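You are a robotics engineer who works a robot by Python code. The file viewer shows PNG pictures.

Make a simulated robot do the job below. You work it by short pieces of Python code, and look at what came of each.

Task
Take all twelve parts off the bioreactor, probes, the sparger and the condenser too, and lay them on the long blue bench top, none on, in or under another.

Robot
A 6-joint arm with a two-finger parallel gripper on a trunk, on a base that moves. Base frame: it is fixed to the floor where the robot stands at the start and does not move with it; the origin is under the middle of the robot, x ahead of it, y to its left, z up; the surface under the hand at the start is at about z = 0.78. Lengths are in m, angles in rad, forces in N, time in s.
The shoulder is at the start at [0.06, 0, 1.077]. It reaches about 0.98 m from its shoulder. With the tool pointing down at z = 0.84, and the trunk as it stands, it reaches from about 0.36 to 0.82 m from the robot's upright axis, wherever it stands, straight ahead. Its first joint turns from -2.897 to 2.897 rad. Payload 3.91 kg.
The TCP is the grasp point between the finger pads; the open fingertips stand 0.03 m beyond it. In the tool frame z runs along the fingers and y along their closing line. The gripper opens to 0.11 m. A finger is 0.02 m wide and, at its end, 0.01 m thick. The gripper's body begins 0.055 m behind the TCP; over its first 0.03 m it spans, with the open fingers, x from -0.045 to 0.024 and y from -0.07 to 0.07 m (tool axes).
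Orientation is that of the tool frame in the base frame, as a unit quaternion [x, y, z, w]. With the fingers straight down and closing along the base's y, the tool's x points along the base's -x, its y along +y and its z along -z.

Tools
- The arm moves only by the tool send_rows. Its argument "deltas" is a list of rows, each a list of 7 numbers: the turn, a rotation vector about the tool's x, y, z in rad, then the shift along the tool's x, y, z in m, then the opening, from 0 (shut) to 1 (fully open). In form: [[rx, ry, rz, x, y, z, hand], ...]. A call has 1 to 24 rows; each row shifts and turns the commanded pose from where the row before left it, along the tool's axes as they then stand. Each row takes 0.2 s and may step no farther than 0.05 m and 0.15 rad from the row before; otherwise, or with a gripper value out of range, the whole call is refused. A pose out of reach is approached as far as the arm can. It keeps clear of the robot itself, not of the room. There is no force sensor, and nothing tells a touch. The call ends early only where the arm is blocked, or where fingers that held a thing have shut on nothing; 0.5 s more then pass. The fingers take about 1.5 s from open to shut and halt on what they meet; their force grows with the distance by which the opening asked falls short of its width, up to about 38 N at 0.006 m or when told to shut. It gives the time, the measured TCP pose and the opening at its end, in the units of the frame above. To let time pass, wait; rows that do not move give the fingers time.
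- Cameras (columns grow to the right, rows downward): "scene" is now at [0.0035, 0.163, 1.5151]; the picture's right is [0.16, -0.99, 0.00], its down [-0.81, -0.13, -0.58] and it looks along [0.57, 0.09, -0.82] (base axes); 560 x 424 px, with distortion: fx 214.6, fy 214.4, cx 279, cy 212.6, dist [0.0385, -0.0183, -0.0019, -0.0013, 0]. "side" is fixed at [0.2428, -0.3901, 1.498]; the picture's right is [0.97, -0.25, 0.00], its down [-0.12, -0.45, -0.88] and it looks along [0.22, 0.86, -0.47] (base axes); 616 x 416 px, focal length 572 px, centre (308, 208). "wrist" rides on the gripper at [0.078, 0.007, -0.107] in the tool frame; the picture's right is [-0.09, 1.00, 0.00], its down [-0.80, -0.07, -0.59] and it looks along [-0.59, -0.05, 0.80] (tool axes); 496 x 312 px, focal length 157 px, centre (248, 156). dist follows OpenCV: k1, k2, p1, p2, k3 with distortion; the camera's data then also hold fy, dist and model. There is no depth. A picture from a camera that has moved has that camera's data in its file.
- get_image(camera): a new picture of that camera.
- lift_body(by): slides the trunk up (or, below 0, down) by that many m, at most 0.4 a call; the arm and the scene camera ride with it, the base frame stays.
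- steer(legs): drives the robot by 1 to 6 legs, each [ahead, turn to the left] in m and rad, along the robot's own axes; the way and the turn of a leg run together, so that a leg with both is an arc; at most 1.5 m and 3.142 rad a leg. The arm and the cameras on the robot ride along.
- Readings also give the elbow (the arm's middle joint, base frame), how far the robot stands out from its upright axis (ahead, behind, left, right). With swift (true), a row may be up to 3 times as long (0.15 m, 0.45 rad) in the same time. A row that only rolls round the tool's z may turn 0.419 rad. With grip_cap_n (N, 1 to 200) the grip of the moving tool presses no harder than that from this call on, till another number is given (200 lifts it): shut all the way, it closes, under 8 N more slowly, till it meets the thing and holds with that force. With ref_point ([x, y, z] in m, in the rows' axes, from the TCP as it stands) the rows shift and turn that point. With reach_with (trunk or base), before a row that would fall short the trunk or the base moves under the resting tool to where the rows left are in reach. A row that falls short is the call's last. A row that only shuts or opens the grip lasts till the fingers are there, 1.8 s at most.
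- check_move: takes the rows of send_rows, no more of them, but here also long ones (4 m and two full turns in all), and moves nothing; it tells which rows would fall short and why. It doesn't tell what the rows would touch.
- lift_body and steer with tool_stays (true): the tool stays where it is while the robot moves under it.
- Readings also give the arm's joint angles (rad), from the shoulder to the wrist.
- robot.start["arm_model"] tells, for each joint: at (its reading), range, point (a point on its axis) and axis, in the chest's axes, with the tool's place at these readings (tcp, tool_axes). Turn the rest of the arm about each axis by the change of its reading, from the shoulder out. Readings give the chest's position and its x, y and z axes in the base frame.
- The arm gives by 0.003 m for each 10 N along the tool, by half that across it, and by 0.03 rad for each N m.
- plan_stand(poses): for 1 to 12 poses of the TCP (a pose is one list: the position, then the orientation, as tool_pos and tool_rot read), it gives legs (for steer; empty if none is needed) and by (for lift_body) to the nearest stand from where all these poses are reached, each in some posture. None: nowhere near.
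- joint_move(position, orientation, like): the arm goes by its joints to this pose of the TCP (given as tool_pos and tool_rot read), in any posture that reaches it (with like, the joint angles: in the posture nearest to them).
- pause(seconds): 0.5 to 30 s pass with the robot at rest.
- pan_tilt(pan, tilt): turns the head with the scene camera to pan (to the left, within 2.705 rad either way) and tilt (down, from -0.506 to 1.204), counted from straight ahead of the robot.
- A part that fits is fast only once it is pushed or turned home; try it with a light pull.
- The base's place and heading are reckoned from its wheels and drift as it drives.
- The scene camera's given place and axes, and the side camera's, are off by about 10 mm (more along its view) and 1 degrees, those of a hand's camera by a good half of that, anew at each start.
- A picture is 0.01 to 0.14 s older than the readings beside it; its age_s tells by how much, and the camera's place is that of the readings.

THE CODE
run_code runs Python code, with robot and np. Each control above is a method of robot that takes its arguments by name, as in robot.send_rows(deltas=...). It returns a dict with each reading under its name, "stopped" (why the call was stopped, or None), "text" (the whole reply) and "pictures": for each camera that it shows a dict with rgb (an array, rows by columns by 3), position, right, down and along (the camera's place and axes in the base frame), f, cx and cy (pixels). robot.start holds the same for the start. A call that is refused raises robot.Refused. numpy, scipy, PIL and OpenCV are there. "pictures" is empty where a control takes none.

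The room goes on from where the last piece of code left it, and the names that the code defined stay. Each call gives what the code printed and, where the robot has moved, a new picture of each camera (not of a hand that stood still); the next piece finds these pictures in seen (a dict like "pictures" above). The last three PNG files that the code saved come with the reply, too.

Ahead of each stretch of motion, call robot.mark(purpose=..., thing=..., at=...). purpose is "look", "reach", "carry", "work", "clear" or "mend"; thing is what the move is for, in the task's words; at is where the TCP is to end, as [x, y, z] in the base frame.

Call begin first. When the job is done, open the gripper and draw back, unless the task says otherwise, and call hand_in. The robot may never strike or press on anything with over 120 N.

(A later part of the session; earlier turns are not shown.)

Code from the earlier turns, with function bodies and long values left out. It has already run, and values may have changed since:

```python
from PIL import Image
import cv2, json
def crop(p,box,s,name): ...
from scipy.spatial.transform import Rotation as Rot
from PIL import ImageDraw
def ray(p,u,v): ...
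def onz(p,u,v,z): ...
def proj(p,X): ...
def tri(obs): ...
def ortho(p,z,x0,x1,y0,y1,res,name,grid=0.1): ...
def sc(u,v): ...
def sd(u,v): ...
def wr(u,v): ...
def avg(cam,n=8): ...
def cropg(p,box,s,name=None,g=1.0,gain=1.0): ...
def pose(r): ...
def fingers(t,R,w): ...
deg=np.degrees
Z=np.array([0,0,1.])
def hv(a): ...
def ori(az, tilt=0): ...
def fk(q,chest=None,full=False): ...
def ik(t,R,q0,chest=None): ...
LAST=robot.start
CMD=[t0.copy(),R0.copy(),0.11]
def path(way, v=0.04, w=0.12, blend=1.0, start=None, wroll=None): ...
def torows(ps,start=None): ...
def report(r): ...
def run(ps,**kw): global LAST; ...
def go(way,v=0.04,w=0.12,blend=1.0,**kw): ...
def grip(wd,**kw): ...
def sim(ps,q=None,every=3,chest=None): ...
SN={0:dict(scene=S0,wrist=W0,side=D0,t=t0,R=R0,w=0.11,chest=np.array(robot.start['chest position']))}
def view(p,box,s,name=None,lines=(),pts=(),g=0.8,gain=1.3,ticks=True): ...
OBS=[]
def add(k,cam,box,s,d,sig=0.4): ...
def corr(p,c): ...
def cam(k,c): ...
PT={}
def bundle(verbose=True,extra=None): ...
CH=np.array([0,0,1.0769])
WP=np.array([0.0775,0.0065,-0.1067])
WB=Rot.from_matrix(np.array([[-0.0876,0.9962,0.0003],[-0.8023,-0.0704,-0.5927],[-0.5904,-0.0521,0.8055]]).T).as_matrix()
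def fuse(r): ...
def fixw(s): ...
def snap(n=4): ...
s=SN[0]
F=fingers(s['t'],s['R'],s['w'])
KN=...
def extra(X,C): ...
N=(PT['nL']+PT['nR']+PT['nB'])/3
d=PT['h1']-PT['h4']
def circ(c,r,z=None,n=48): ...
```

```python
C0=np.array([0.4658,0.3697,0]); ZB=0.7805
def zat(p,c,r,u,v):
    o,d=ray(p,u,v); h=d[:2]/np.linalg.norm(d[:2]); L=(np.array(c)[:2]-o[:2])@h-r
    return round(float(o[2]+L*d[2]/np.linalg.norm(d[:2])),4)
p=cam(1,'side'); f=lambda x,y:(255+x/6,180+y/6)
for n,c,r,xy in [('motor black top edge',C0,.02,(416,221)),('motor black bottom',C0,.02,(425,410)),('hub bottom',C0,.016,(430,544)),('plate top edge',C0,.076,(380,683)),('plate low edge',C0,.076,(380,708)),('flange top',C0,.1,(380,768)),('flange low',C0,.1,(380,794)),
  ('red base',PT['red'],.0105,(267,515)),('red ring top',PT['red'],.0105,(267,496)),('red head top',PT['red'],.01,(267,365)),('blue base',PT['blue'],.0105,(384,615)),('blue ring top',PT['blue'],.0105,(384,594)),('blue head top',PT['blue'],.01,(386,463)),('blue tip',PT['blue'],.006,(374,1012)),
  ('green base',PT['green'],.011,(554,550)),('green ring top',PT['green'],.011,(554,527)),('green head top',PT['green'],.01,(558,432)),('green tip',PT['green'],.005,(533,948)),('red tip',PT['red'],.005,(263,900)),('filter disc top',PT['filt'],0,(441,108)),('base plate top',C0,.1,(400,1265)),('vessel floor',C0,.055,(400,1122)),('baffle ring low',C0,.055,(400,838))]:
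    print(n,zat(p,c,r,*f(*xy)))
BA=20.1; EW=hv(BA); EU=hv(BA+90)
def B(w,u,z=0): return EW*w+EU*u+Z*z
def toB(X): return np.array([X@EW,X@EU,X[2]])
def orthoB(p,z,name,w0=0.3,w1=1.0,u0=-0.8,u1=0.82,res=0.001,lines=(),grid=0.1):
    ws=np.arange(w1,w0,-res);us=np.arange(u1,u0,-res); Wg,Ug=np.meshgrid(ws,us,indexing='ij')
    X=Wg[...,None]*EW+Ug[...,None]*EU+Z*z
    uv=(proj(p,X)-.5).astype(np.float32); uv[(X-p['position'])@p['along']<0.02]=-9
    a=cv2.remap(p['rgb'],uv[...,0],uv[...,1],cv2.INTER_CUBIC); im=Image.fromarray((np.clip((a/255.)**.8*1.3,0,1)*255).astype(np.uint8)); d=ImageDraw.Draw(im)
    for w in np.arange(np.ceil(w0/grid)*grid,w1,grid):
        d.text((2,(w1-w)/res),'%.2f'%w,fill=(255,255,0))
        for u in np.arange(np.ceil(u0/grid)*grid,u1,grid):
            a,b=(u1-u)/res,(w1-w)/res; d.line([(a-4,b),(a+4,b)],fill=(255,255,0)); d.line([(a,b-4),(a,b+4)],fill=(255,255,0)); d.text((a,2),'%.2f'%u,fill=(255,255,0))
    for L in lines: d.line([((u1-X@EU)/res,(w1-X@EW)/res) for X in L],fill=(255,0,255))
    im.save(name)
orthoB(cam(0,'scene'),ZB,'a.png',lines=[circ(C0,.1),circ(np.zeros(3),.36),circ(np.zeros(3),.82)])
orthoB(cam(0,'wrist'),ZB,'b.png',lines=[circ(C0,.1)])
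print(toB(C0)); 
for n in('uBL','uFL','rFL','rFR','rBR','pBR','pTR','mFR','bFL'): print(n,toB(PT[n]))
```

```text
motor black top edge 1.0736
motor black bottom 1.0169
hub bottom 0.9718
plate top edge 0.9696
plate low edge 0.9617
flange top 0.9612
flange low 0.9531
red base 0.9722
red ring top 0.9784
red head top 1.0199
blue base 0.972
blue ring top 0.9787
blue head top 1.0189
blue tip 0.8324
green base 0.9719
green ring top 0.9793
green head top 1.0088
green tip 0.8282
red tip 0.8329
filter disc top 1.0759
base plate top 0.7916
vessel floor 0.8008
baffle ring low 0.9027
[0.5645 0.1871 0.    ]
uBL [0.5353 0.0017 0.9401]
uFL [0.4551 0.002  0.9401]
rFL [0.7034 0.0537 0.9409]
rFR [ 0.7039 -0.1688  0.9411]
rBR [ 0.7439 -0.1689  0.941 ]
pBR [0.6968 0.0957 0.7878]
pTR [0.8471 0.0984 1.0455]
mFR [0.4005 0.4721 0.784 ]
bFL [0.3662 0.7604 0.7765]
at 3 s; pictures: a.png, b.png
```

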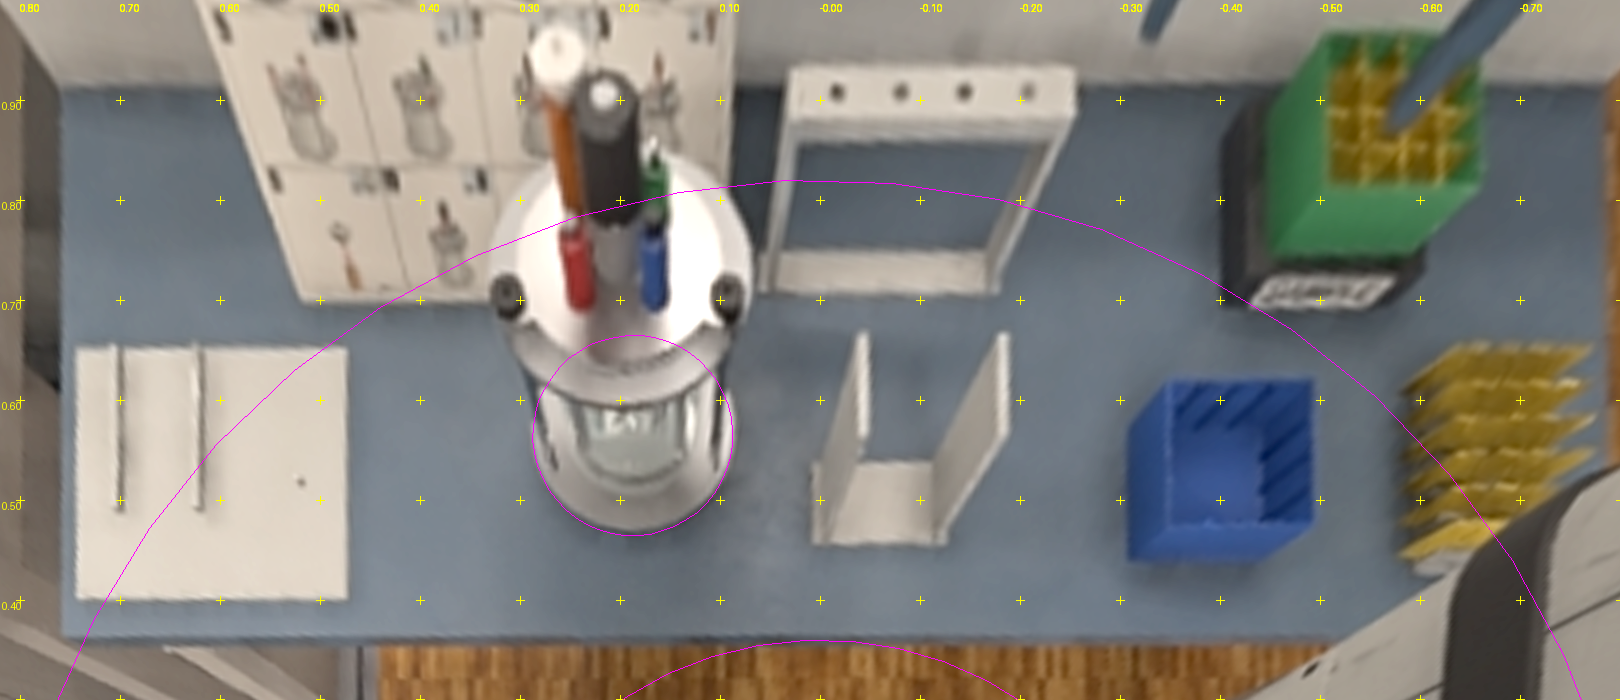

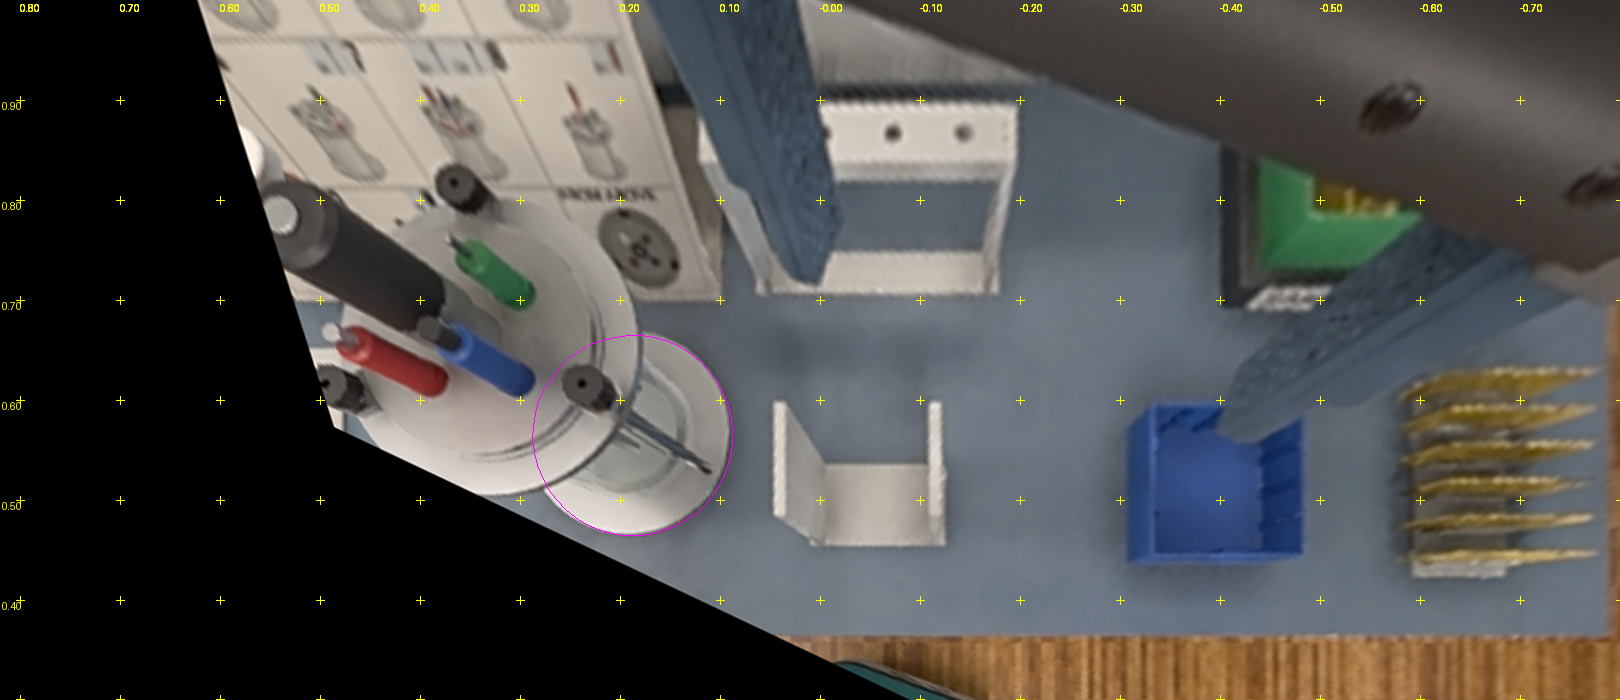

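```python
CMD[0]=CMD[0]+np.array([-0.0011,-0.0010,-0.0006])
def report(r):
    t,R=pose(r); a,Bm=fk(r['joint angles'],np.array([0,0,r['chest position'][2]]))
    print('t',r['time'],'cmd',CMD[0],'err mm',np.round((t-CMD[0])*1e3,1),np.round((a-CMD[0])*1e3,1),'rot',np.round(Rot.from_matrix(CMD[1].T@R).as_rotvec(),3),np.round(Rot.from_matrix(CMD[1].T@Bm).as_rotvec(),3),'grip',r['grip_width'],'q',r['joint angles'],'chest',r['chest position'][2],'STOP '+str(r['stopped']) if r['stopped'] else '')
robot.mark(purpose='reach',thing='motor',at=[0.4658,0.3698,1.071])
go([([0.4658,0.3698,1.071],ori(65),0.058)],v=0.025)
grip(0)
k=snap()
robot.mark(purpose='work',thing='motor',at=[0.4658,0.3698,1.077])
go([([0.4658,0.3698,1.077],ori(65),0)],v=0.004)
k2=snap()
def side2(ks,box,s,name,c='side',lines=lambda k:()):
    ims=[view(cam(k,c),box,s,None,lines(k)) for k in ks]; o=Image.new('RGB',(sum(i.width for i in ims),ims[0].height)); x=0
    for i in ims: o.paste(i,(x,0)); x+=i.width
    o.save(name)
FG=lambda k:fingers(SN[k]['t'],SN[k]['R'],SN[k]['w'])
side2([k,k2],(260,170,390,400),5,'a.png',lines=FG)
side2([k,k2],(180,20,330,200),5,'b.png','wrist',FG)
```

```text
t 4.5 cmd [0.4658 0.3698 1.071 ] err mm [1.1 1.  0. ] [0.5 1.2 0.4] rot [0.002 0.001 0.   ] [-0.     0.     0.001] grip 0.06 q [-0.74, 0.449, 0.0, 1.623, 0.0, 1.07, -0.394] chest 1.0769 
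t 6.1 cmd [0.4658 0.3698 1.071 ] err mm [ 0.8  0.9 -0.3] [0.3 1.5 0.4] rot [-0.  0.  0.] [-0.002 -0.     0.002] grip 0.0418 q [-0.74, 0.449, 0.0, 1.623, 0.002, 1.07, -0.394] chest 1.0769 
snap 2 [0.4663 0.371  1.0711]
t 7.2 cmd [0.4658 0.3698 1.077 ] err mm [-0.1  1.9 -0.2] [0.8 1.9 1. ] rot [-0.001 -0.003  0.   ] [-0.001 -0.003 -0.   ] grip 0.0418 q [-0.74, 0.443, 0.0, 1.614, 0.002, 1.082, -0.396] chest 1.0771 
snap 3 [0.4661 0.3717 1.0774]
at 7 s; pictures: scene, wrist, side, a.png, b.png
```

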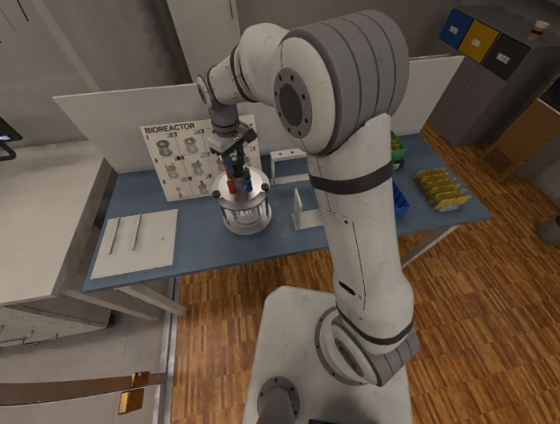

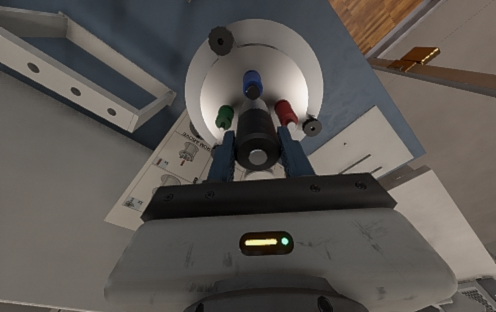

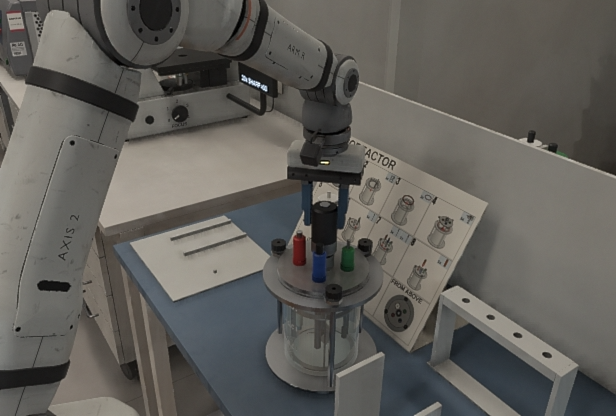

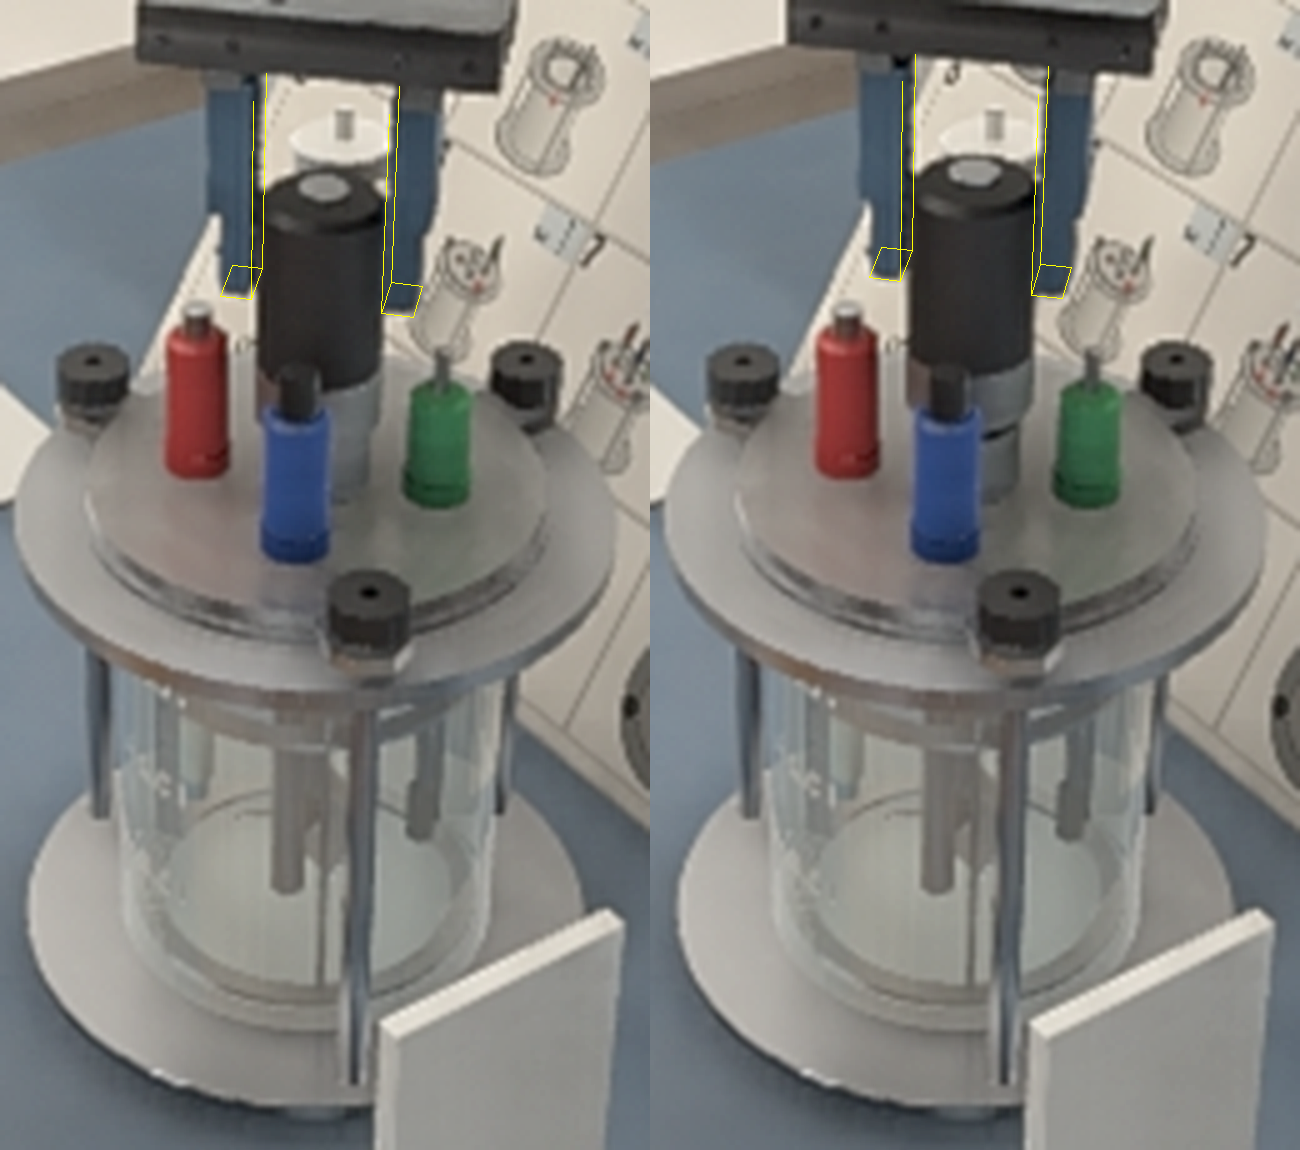

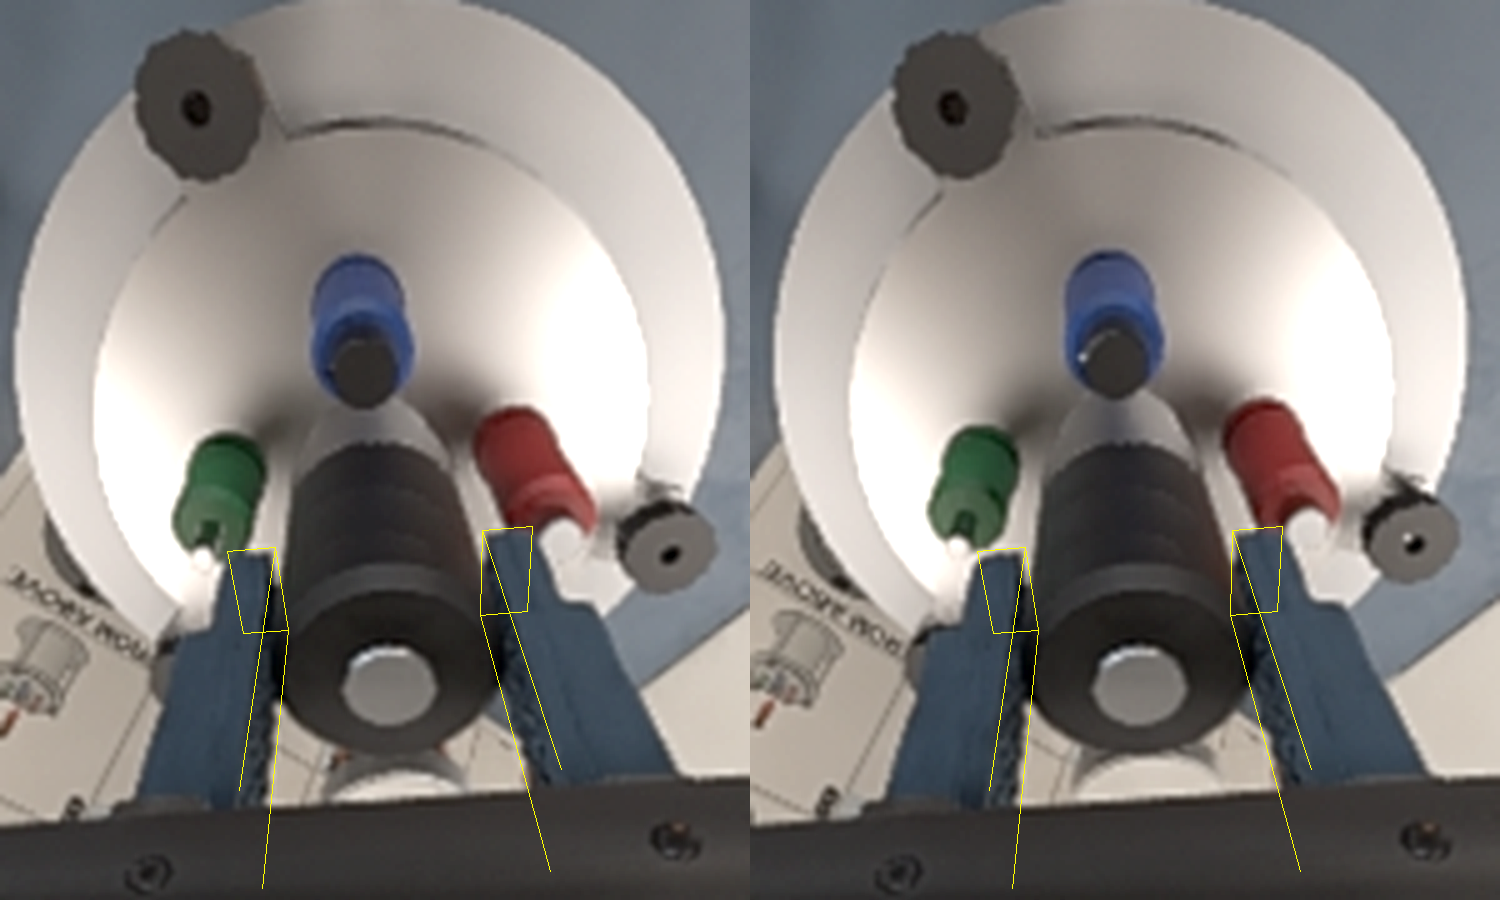

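```python
PM=B(0.425,0.058)
robot.mark(purpose='carry',thing='motor',at=list(PM+Z*0.852))
ps=path([([0.4658,0.3698,1.10],ori(65),0)],v=0.015)[:-1]
ps=path([([0.4655,0.3692,1.145],ori(65),0),(B(0.50,0.125,1.15),ori(45),0),(B(0.40,0.06,1.09),ori(20),0),(B(0.39,0.058,1.0),ori(20),0)],v=0.03)
sim(ps); print(robot.check_move(deltas=torows(ps))['text'])
run(ps)
k=snap()
view(cam(k,'side'),(200,170,420,416),5,'a.png',FG(k))
view(cam(k,'scene'),(190,130,350,290),7,'b.png',FG(k))
```

```text
0 [0.466 0.37  1.084] [-0.74  0.44  0.    1.61  0.    1.1  -0.39] dq 0.02 
3 [0.456 0.351 1.145] [-0.73  0.34  0.    1.58  0.    1.22 -0.33] dq 0.06 
6 [0.416 0.276 1.141] [-0.66  0.16  0.    1.85  0.    1.14 -0.06] dq 0.09 
9 [0.369 0.213 1.102] [-0.6   0.02  0.    2.13  0.    1.    0.17] dq 0.09 
12 [0.349 0.19  1.029] [-0.58  0.06  0.    2.31  0.    0.77  0.23] dq 0.09 
14 [0.346 0.188 1.   ] [-0.58  0.11  0.    2.35  0.    0.67  0.23] dq 0.02 
every row is in reach
t 8.4 cmd [0.3463 0.1885 1.    ] err mm [109.3 161.9 145.7] [109.6 162.4 145.3] rot [-0.003 -0.005 -0.7  ] [-0.003 -0.004 -0.699] grip 0.0049 q [-0.724, 0.337, 0.0, 1.585, 0.003, 1.216, -0.325] chest 1.0769 STOP stopped in row 5: the held thing left the tool; the commanded pose is now the measured one
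time: 8.4
tool_pos: [0.4556, 0.3504, 1.1457]
tool_rot: [-0.501, 0.866, 0.002, 0.002]
grip_width: 0.0049
joint angles: [-0.724, 0.337, 0.0, 1.585, 0.003, 1.216, -0.325]
elbow: [0.1846, 0.1119, 1.4413]
joints allow a turn about the tool's z of: [3.316, -2.618]
trunk travel left (down, up): [-0.502, 0.108]
robot x, y, heading: [0.006, 0.003, -0.003]
stands out: [0.516, 0.26, 0.405, 0.263]
chest position: [-0.0005, -0.0014, 1.0769]
chest axes: [[1.0, 0.0, 0.0002], [0.0, 1.0, 0.0005], [-0.0002, -0.0005, 1.0]]
head pan, tilt: [0.161, 0.958]
stopped in row 5: the held thing left the tool; the commanded pose is now the measured one
Traceback (most recent call last):
  File "code16", line 7, in <module>
    run(ps)
    ~~~^^^^
  File "code6", line 66, in run
    print(r['text']); raise RuntimeError('stopped')
                      ^^^^^^^^^^^^^^^^^^^^^^^^^^^^^
RuntimeError: stopped
at 8 s; pictures: scene, wrist, side
```

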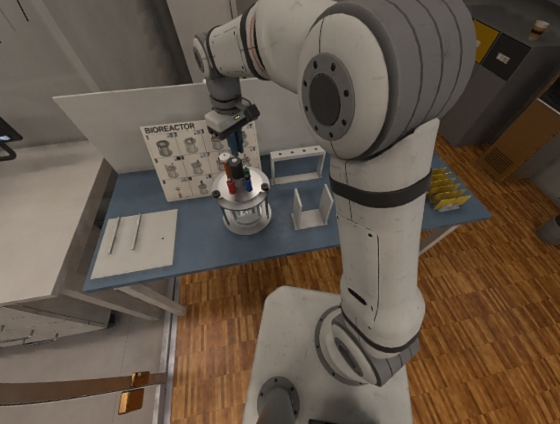

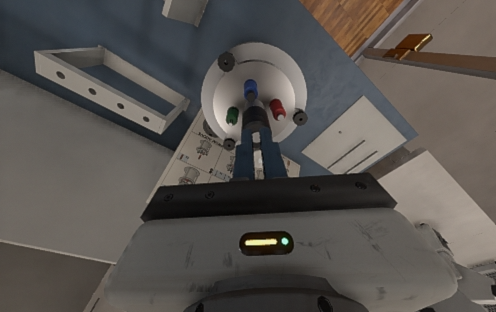

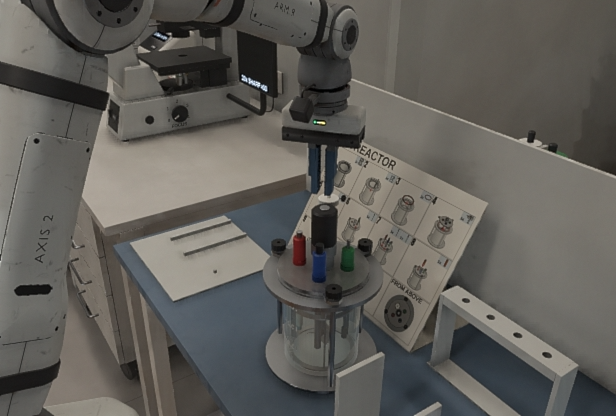

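```python
def resync():
    t,R=fuse(LAST); CMD[0],CMD[1]=t,R
resync()
k=snap(8)
side2([1,k],(260,170,390,400),6,'a.png')
view(cam(k,'wrist'),(190,30,320,190),8,'b.png')
side2([2,3,k],(295,185,355,285),10,'c.png')
for n in ('motor','filt','red','blue','green','nL','nR','nB'):
    u,v=proj(cam(1,'side'),PT[n]).astype(int)
    a=SN[1]['side']['rgb'][v-6:v+10,u-9:u+9].mean(2).astype(np.float32); b=SN[k]['side']['rgb'][v-6:v+10,u-9:u+9].mean(2).astype(np.float32)
    try: print(n,cv2.findTransformECC(a,b,np.eye(2,3,dtype=np.float32),cv2.MOTION_TRANSLATION)[1][:,2])
    except Exception as e: print(n,'x')
```

```text
snap 4 [0.4558 0.3506 1.1455]
motor [ 0.0452 -0.0214]
filt [-2.2515 -1.2157]
red [ 0.002  -0.0075]
blue [0.0143 0.0481]
green [-0.0352  0.0154]
nL [ 0.0051 -0.0151]
nR [0.0067 0.0088]
nB [-0.0222  0.0131]
at 8 s; pictures: a.png, b.png, c.png
```

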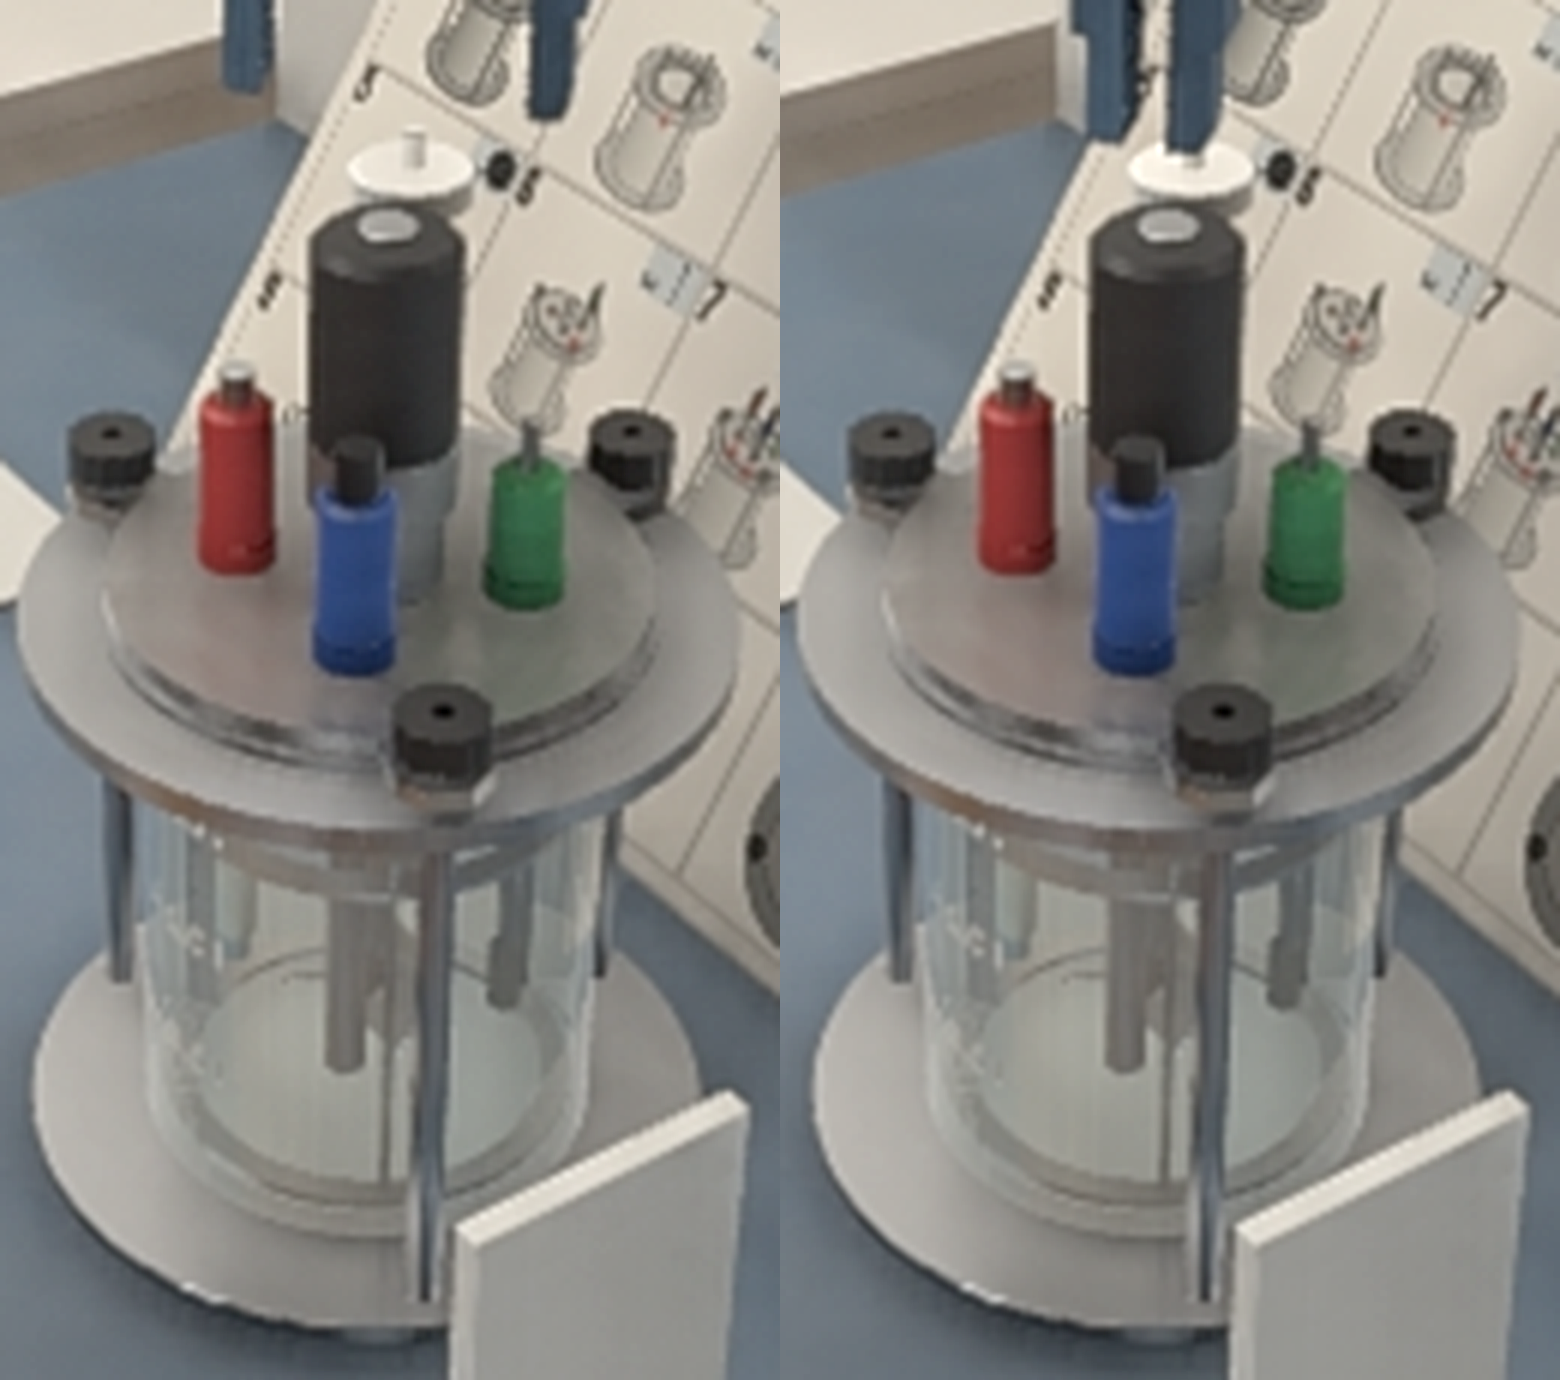

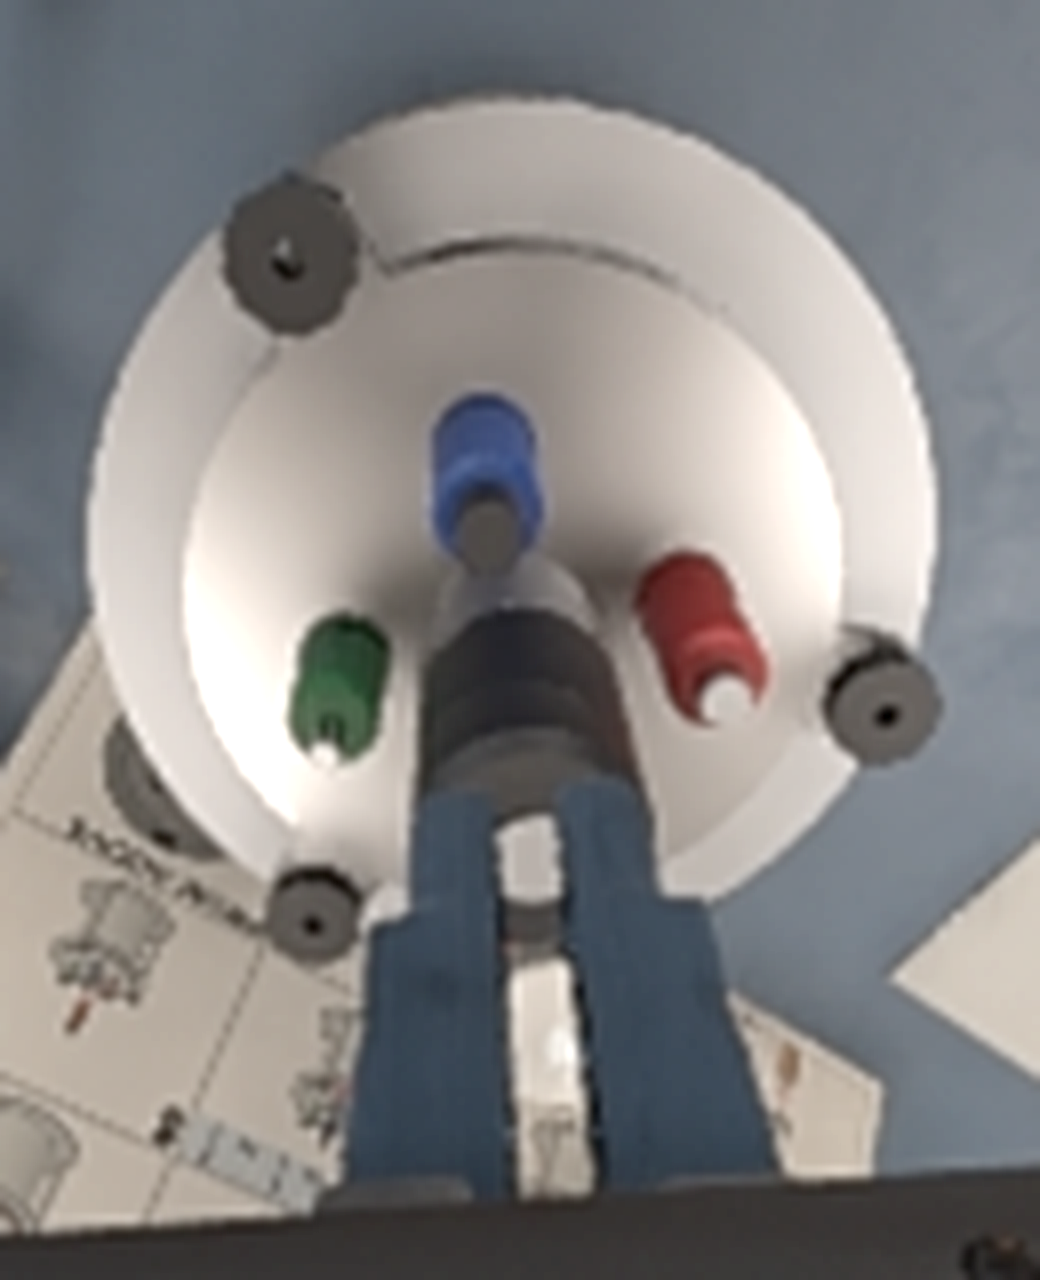

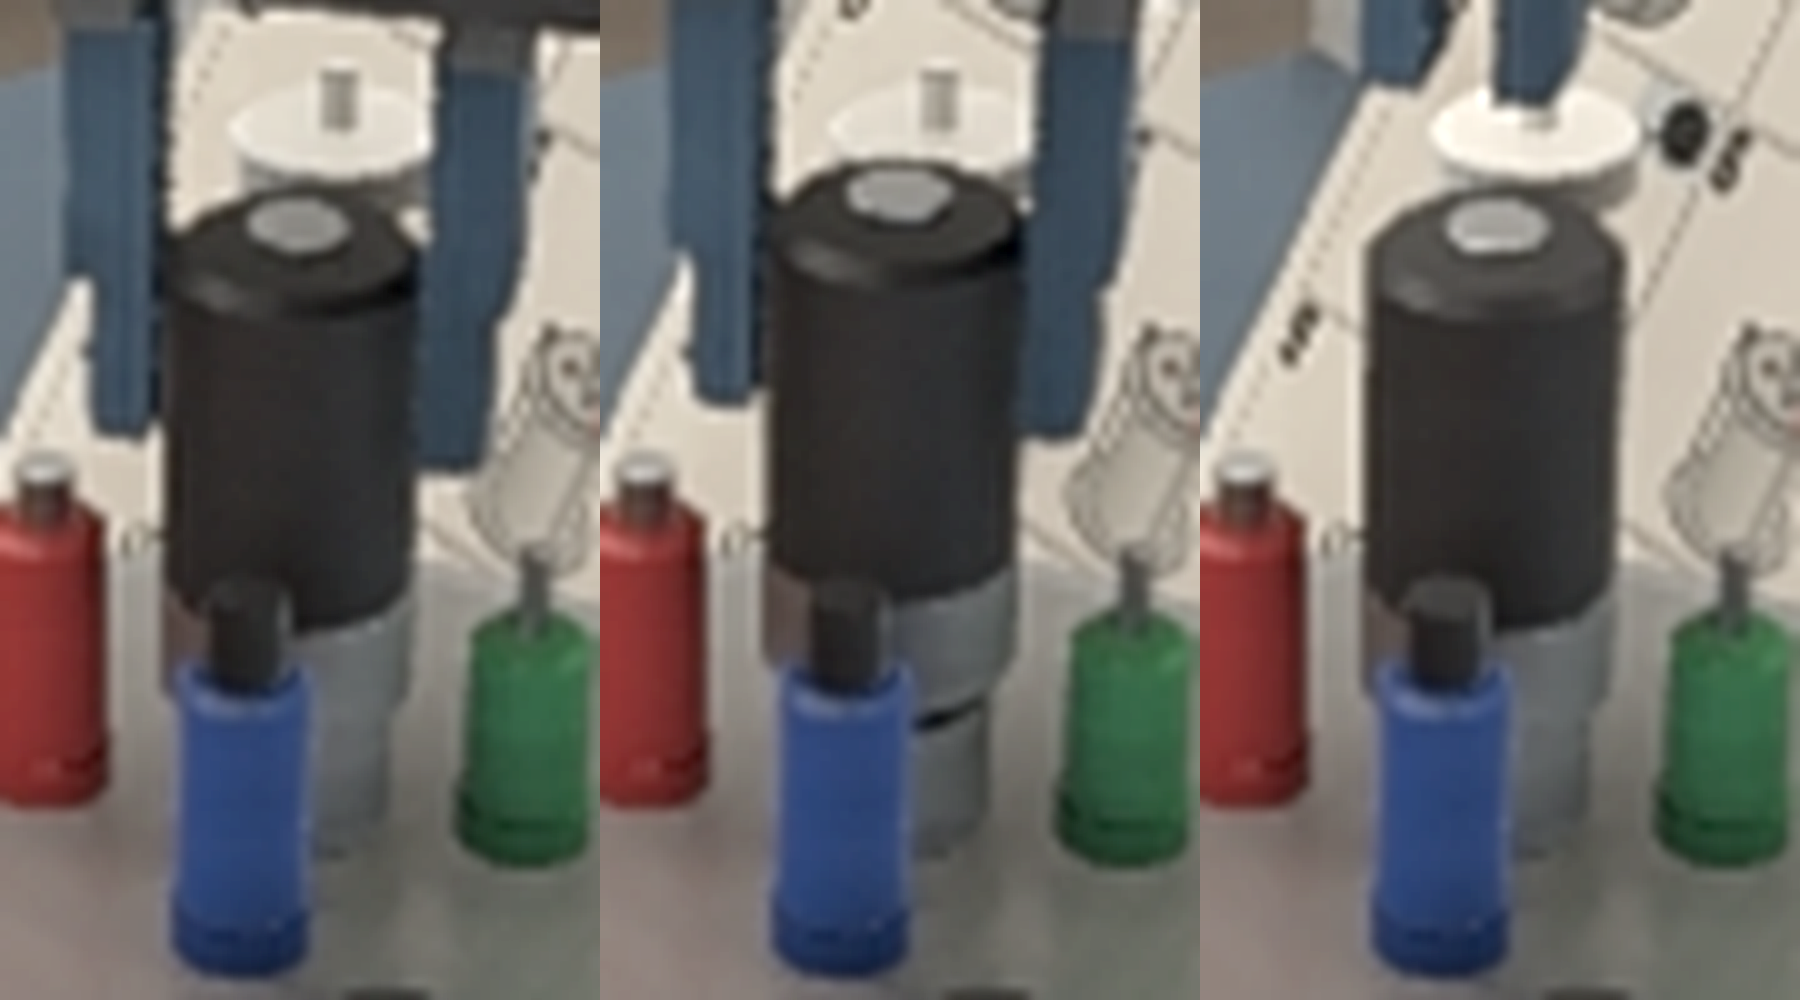

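```python
add(2,'wrist',(180,20),5,dict(nR=(197,108),nL=(671,554),green=(203,560),blue=(363,375),red=(565,540)),0.5)
add(3,'wrist',(180,20),5,dict(nR=(953-750,107),nL=(1414-750,543),green=(958-750,549),blue=(1115-750,364),red=(1309-750,527)),0.5)
add(4,'wrist',(190,30),8,dict(nR=(287,259),nL=(886,715),nB=(313,923),green=(324,752),blue=(488,537),red=(727,698)))
def blob(p,uv,r=5,dark=True):
    u,v=uv
    for it in range(3):
        u0,v0=int(round(u))-r,int(round(v))-r
        if u0<0 or v0<0 or u0+2*r>p['rgb'].shape[1]: return None
        a=p['rgb'][v0:v0+2*r,u0:u0+2*r].astype(float).mean(2); a=-a if dark else a
        w=np.clip(a-(a.max()+np.median(a))/2,0,None); yy,xx=np.mgrid[:2*r,:2*r]
        u,v=u0+.5+(w*xx).sum()/w.sum(),v0+.5+(w*yy).sum()/w.sum()
    return np.array([u,v])
def autoadd(k,names=('h1','h2','h3','h4'),r=7,tol=2.5):
    p=cam(k,'wrist')
    for n in names:
        uv=proj(p,PT[n])
        if not(8<uv[0]<488 and 8<uv[1]<170): continue
        b=blob(p,uv,r)
        if b is not None:
            print(k,n,b-uv)
            if np.linalg.norm(b-uv)<tol: OBS.append((k,'wrist',n,b[0],b[1],0.4))
for k in (2,3,4): autoadd(k)
add(2,'side',(260,170),5,dict(G1=(165,40),G2=(233,45),G3=(402,61),G4=(470,67)),0.5)
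add(3,'side',(260,170),5,dict(G1=(815-650,22),G2=(882-650,27),G3=(1053-650,43),G4=(1126-650,48)),0.5)
bundle(False,extra)
for n in ('motor','filt','red','blue','green','nL','nR','nB','mFR','h1'): print(n,PT[n])
for k in (2,3): print(SN[k]['R'].T@(PT['motor']-SN[k]['t']))
view(cam(4,'wrist'),(280,110,380,200),12,'a.png',g=1,gain=1.4).rotate(210,Image.BICUBIC).save('a.png')
view(cam(1,'wrist'),(215,125,305,190),14,'b.png',g=1,gain=1.2,lines=[circ(PT['filt'],.0175,1.076)])
view(cam(0,'scene'),(150,145,260,205),14,'c.png',g=1,gain=1.4)
```

```text
2 h1 [-0.0013  0.221 ]
2 h2 [-0.0307  0.1904]
2 h3 [-0.0606  0.0619]
3 h1 [0.9202 1.0562]
3 h2 [0.7606 0.8254]
3 h3 [1.1919 1.1667]
4 h1 [-3.7091  5.6957]
4 h2 [0.0285 0.4785]
4 h3 [0.0376 0.1257]
4 h4 [-0.0953  0.0138]
scene [ 0.0095 -0.0018 -0.0118 -0.0159 -0.0103  0.0027] [0.002  0.0018 0.0016 0.0026 0.0027 0.0018]
side [ 0.0051 -0.0016  0.0044 -0.0028 -0.0042 -0.0136] [0.0015 0.001  0.0018 0.0013 0.0018 0.0017]
wrist [-0.0079  0.0019 -0.0086 -0.0002 -0.0024  0.0027] [0.0002 0.0006 0.0008 0.0021 0.0019 0.0015]
rms 0.45060759218610863
  bad (0, 'wrist', 'green') [0.2277 0.8089]
motor [0.4658 0.3703 1.0788]
filt [0.4827 0.4061 1.0877]
red [0.4293 0.3865 1.0313]
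blue [0.4492 0.3339 1.0355]
green [0.5023 0.3537 1.0238]
nL [0.4037 0.4321 0.9874]
nR [0.4583 0.2828 0.9873]
nB [0.5478 0.3998 0.9874]
mFR [0.2137 0.5816 0.7838]
h1 [0.6742 0.2659 0.9409]
[ 0.0009  0.0002 -0.0078]
[ 0.0015 -0.0003 -0.0014]
at 8 s; pictures: a.png, b.png, c.png
```

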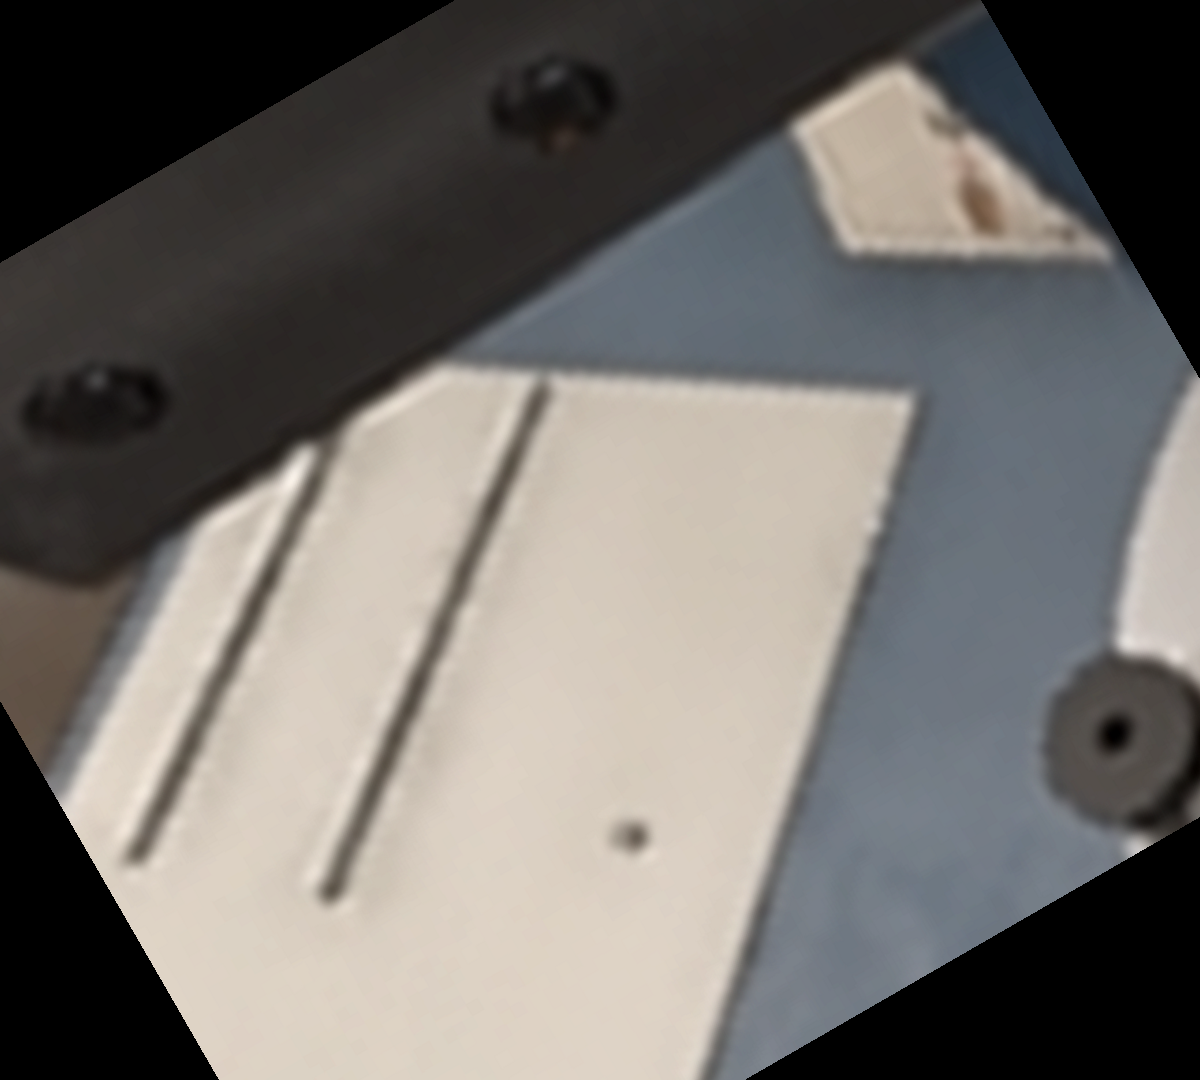

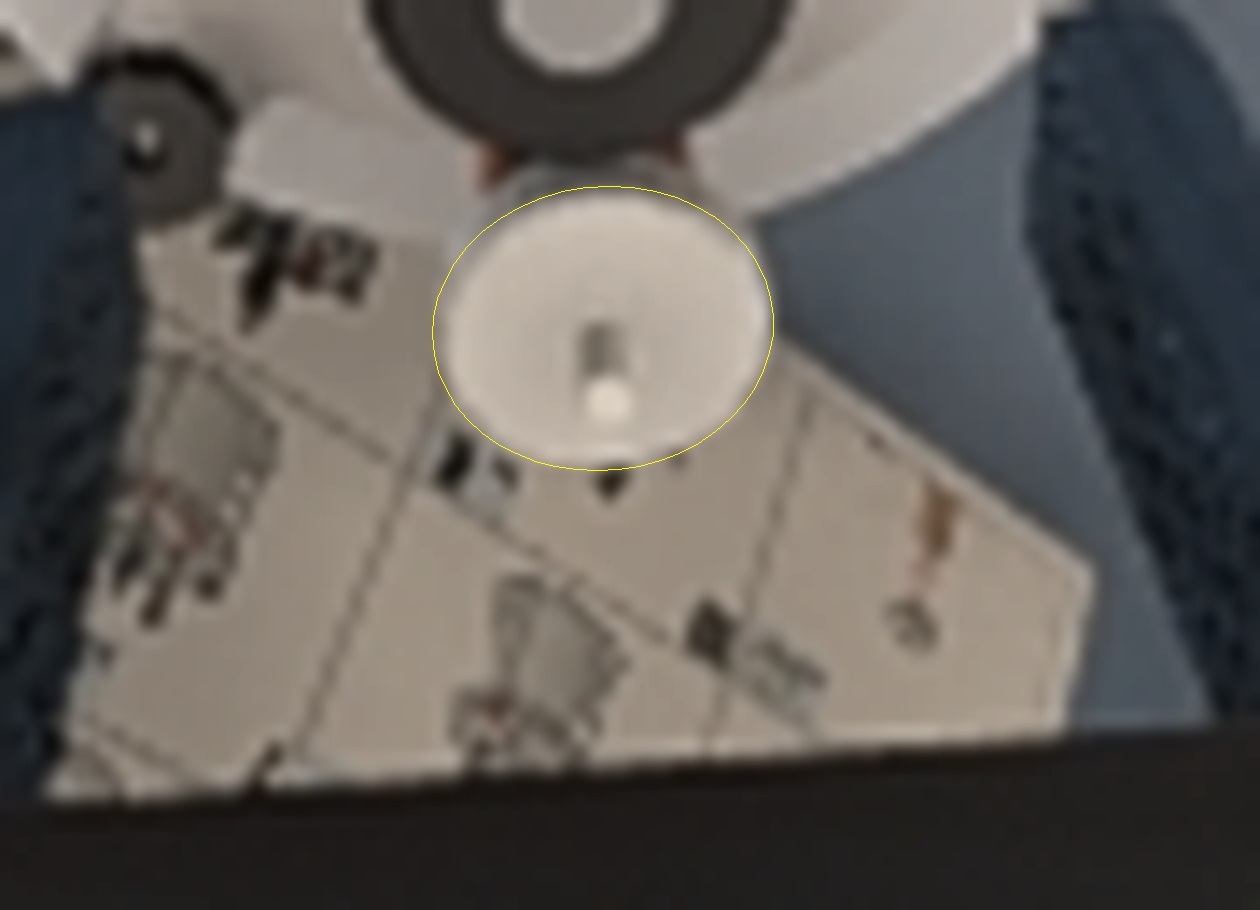

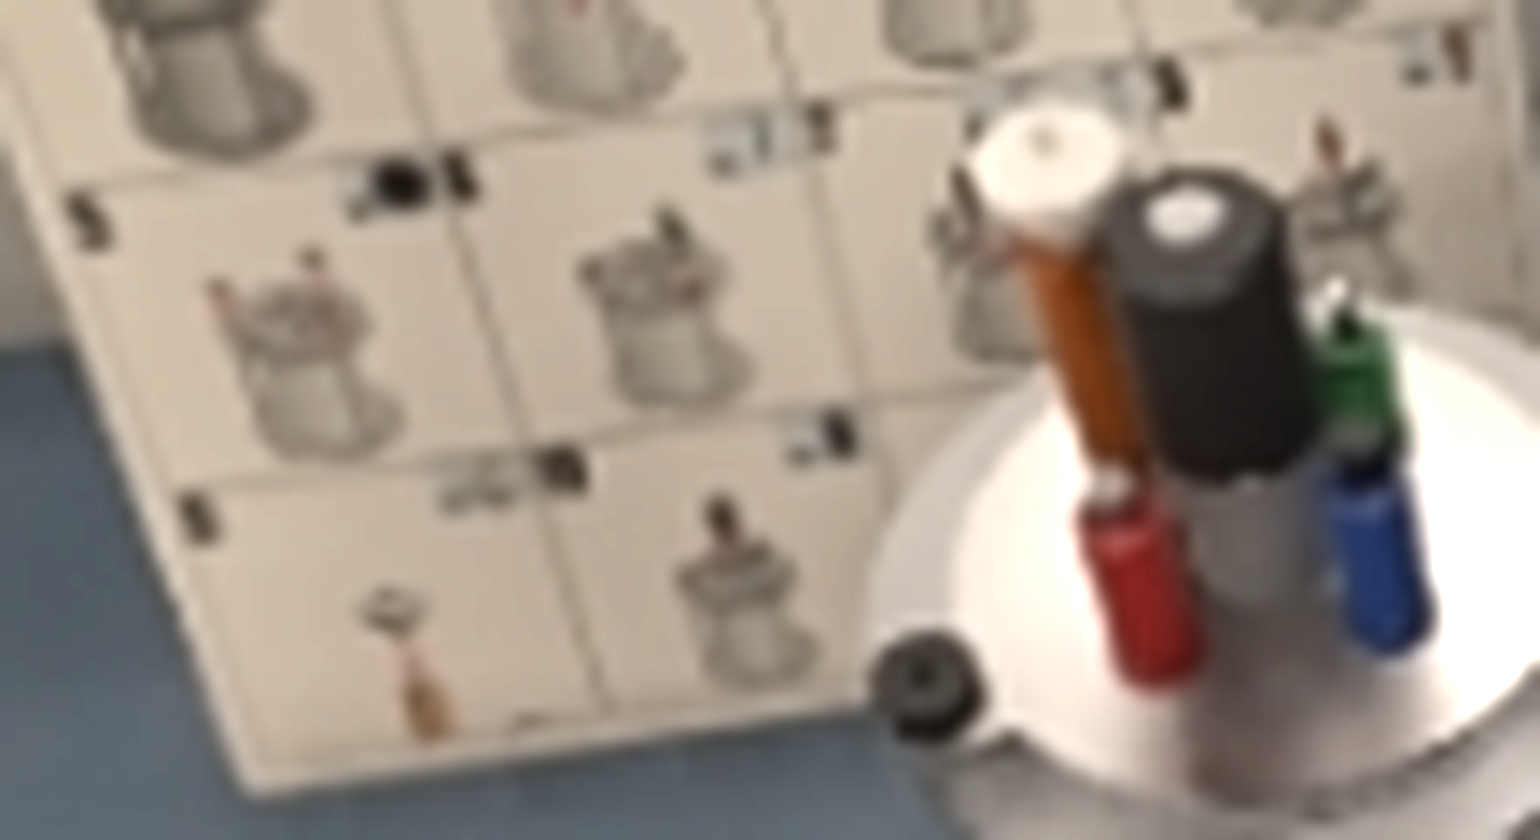

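```python
C0=np.array([0.4658,0.3701,0]); FI=np.array([0.4826,0.4062,0])
CMD[2]=0.005
robot.mark(purpose='reach',thing='filter',at=list(FI+Z*1.094))
go([(FI+Z*1.135,ori(65),0.05),(FI+Z*1.094,ori(65),0.05)],v=0.02)
k=snap()
view(cam(k,'wrist'),(190,60,330,200),7,'a.png',FG(k)+[circ(FI,.0165,1.076)])
view(cam(k,'side'),(290,160,370,260),9,'b.png',FG(k))
```

```text
t 10.3 cmd [0.4826 0.4062 1.094 ] err mm [0.6 0.7 1.2] [-0.2  0.7  1. ] rot [-0.002 -0.001  0.001] [-0.003  0.002 -0.003] grip 0.0484 q [-0.766, 0.517, 0.0, 1.445, 0.002, 1.182, -0.372] chest 1.0769 
snap 5 [0.4828 0.4069 1.0951]
at 10 s; pictures: scene, wrist, side, a.png, b.png
```

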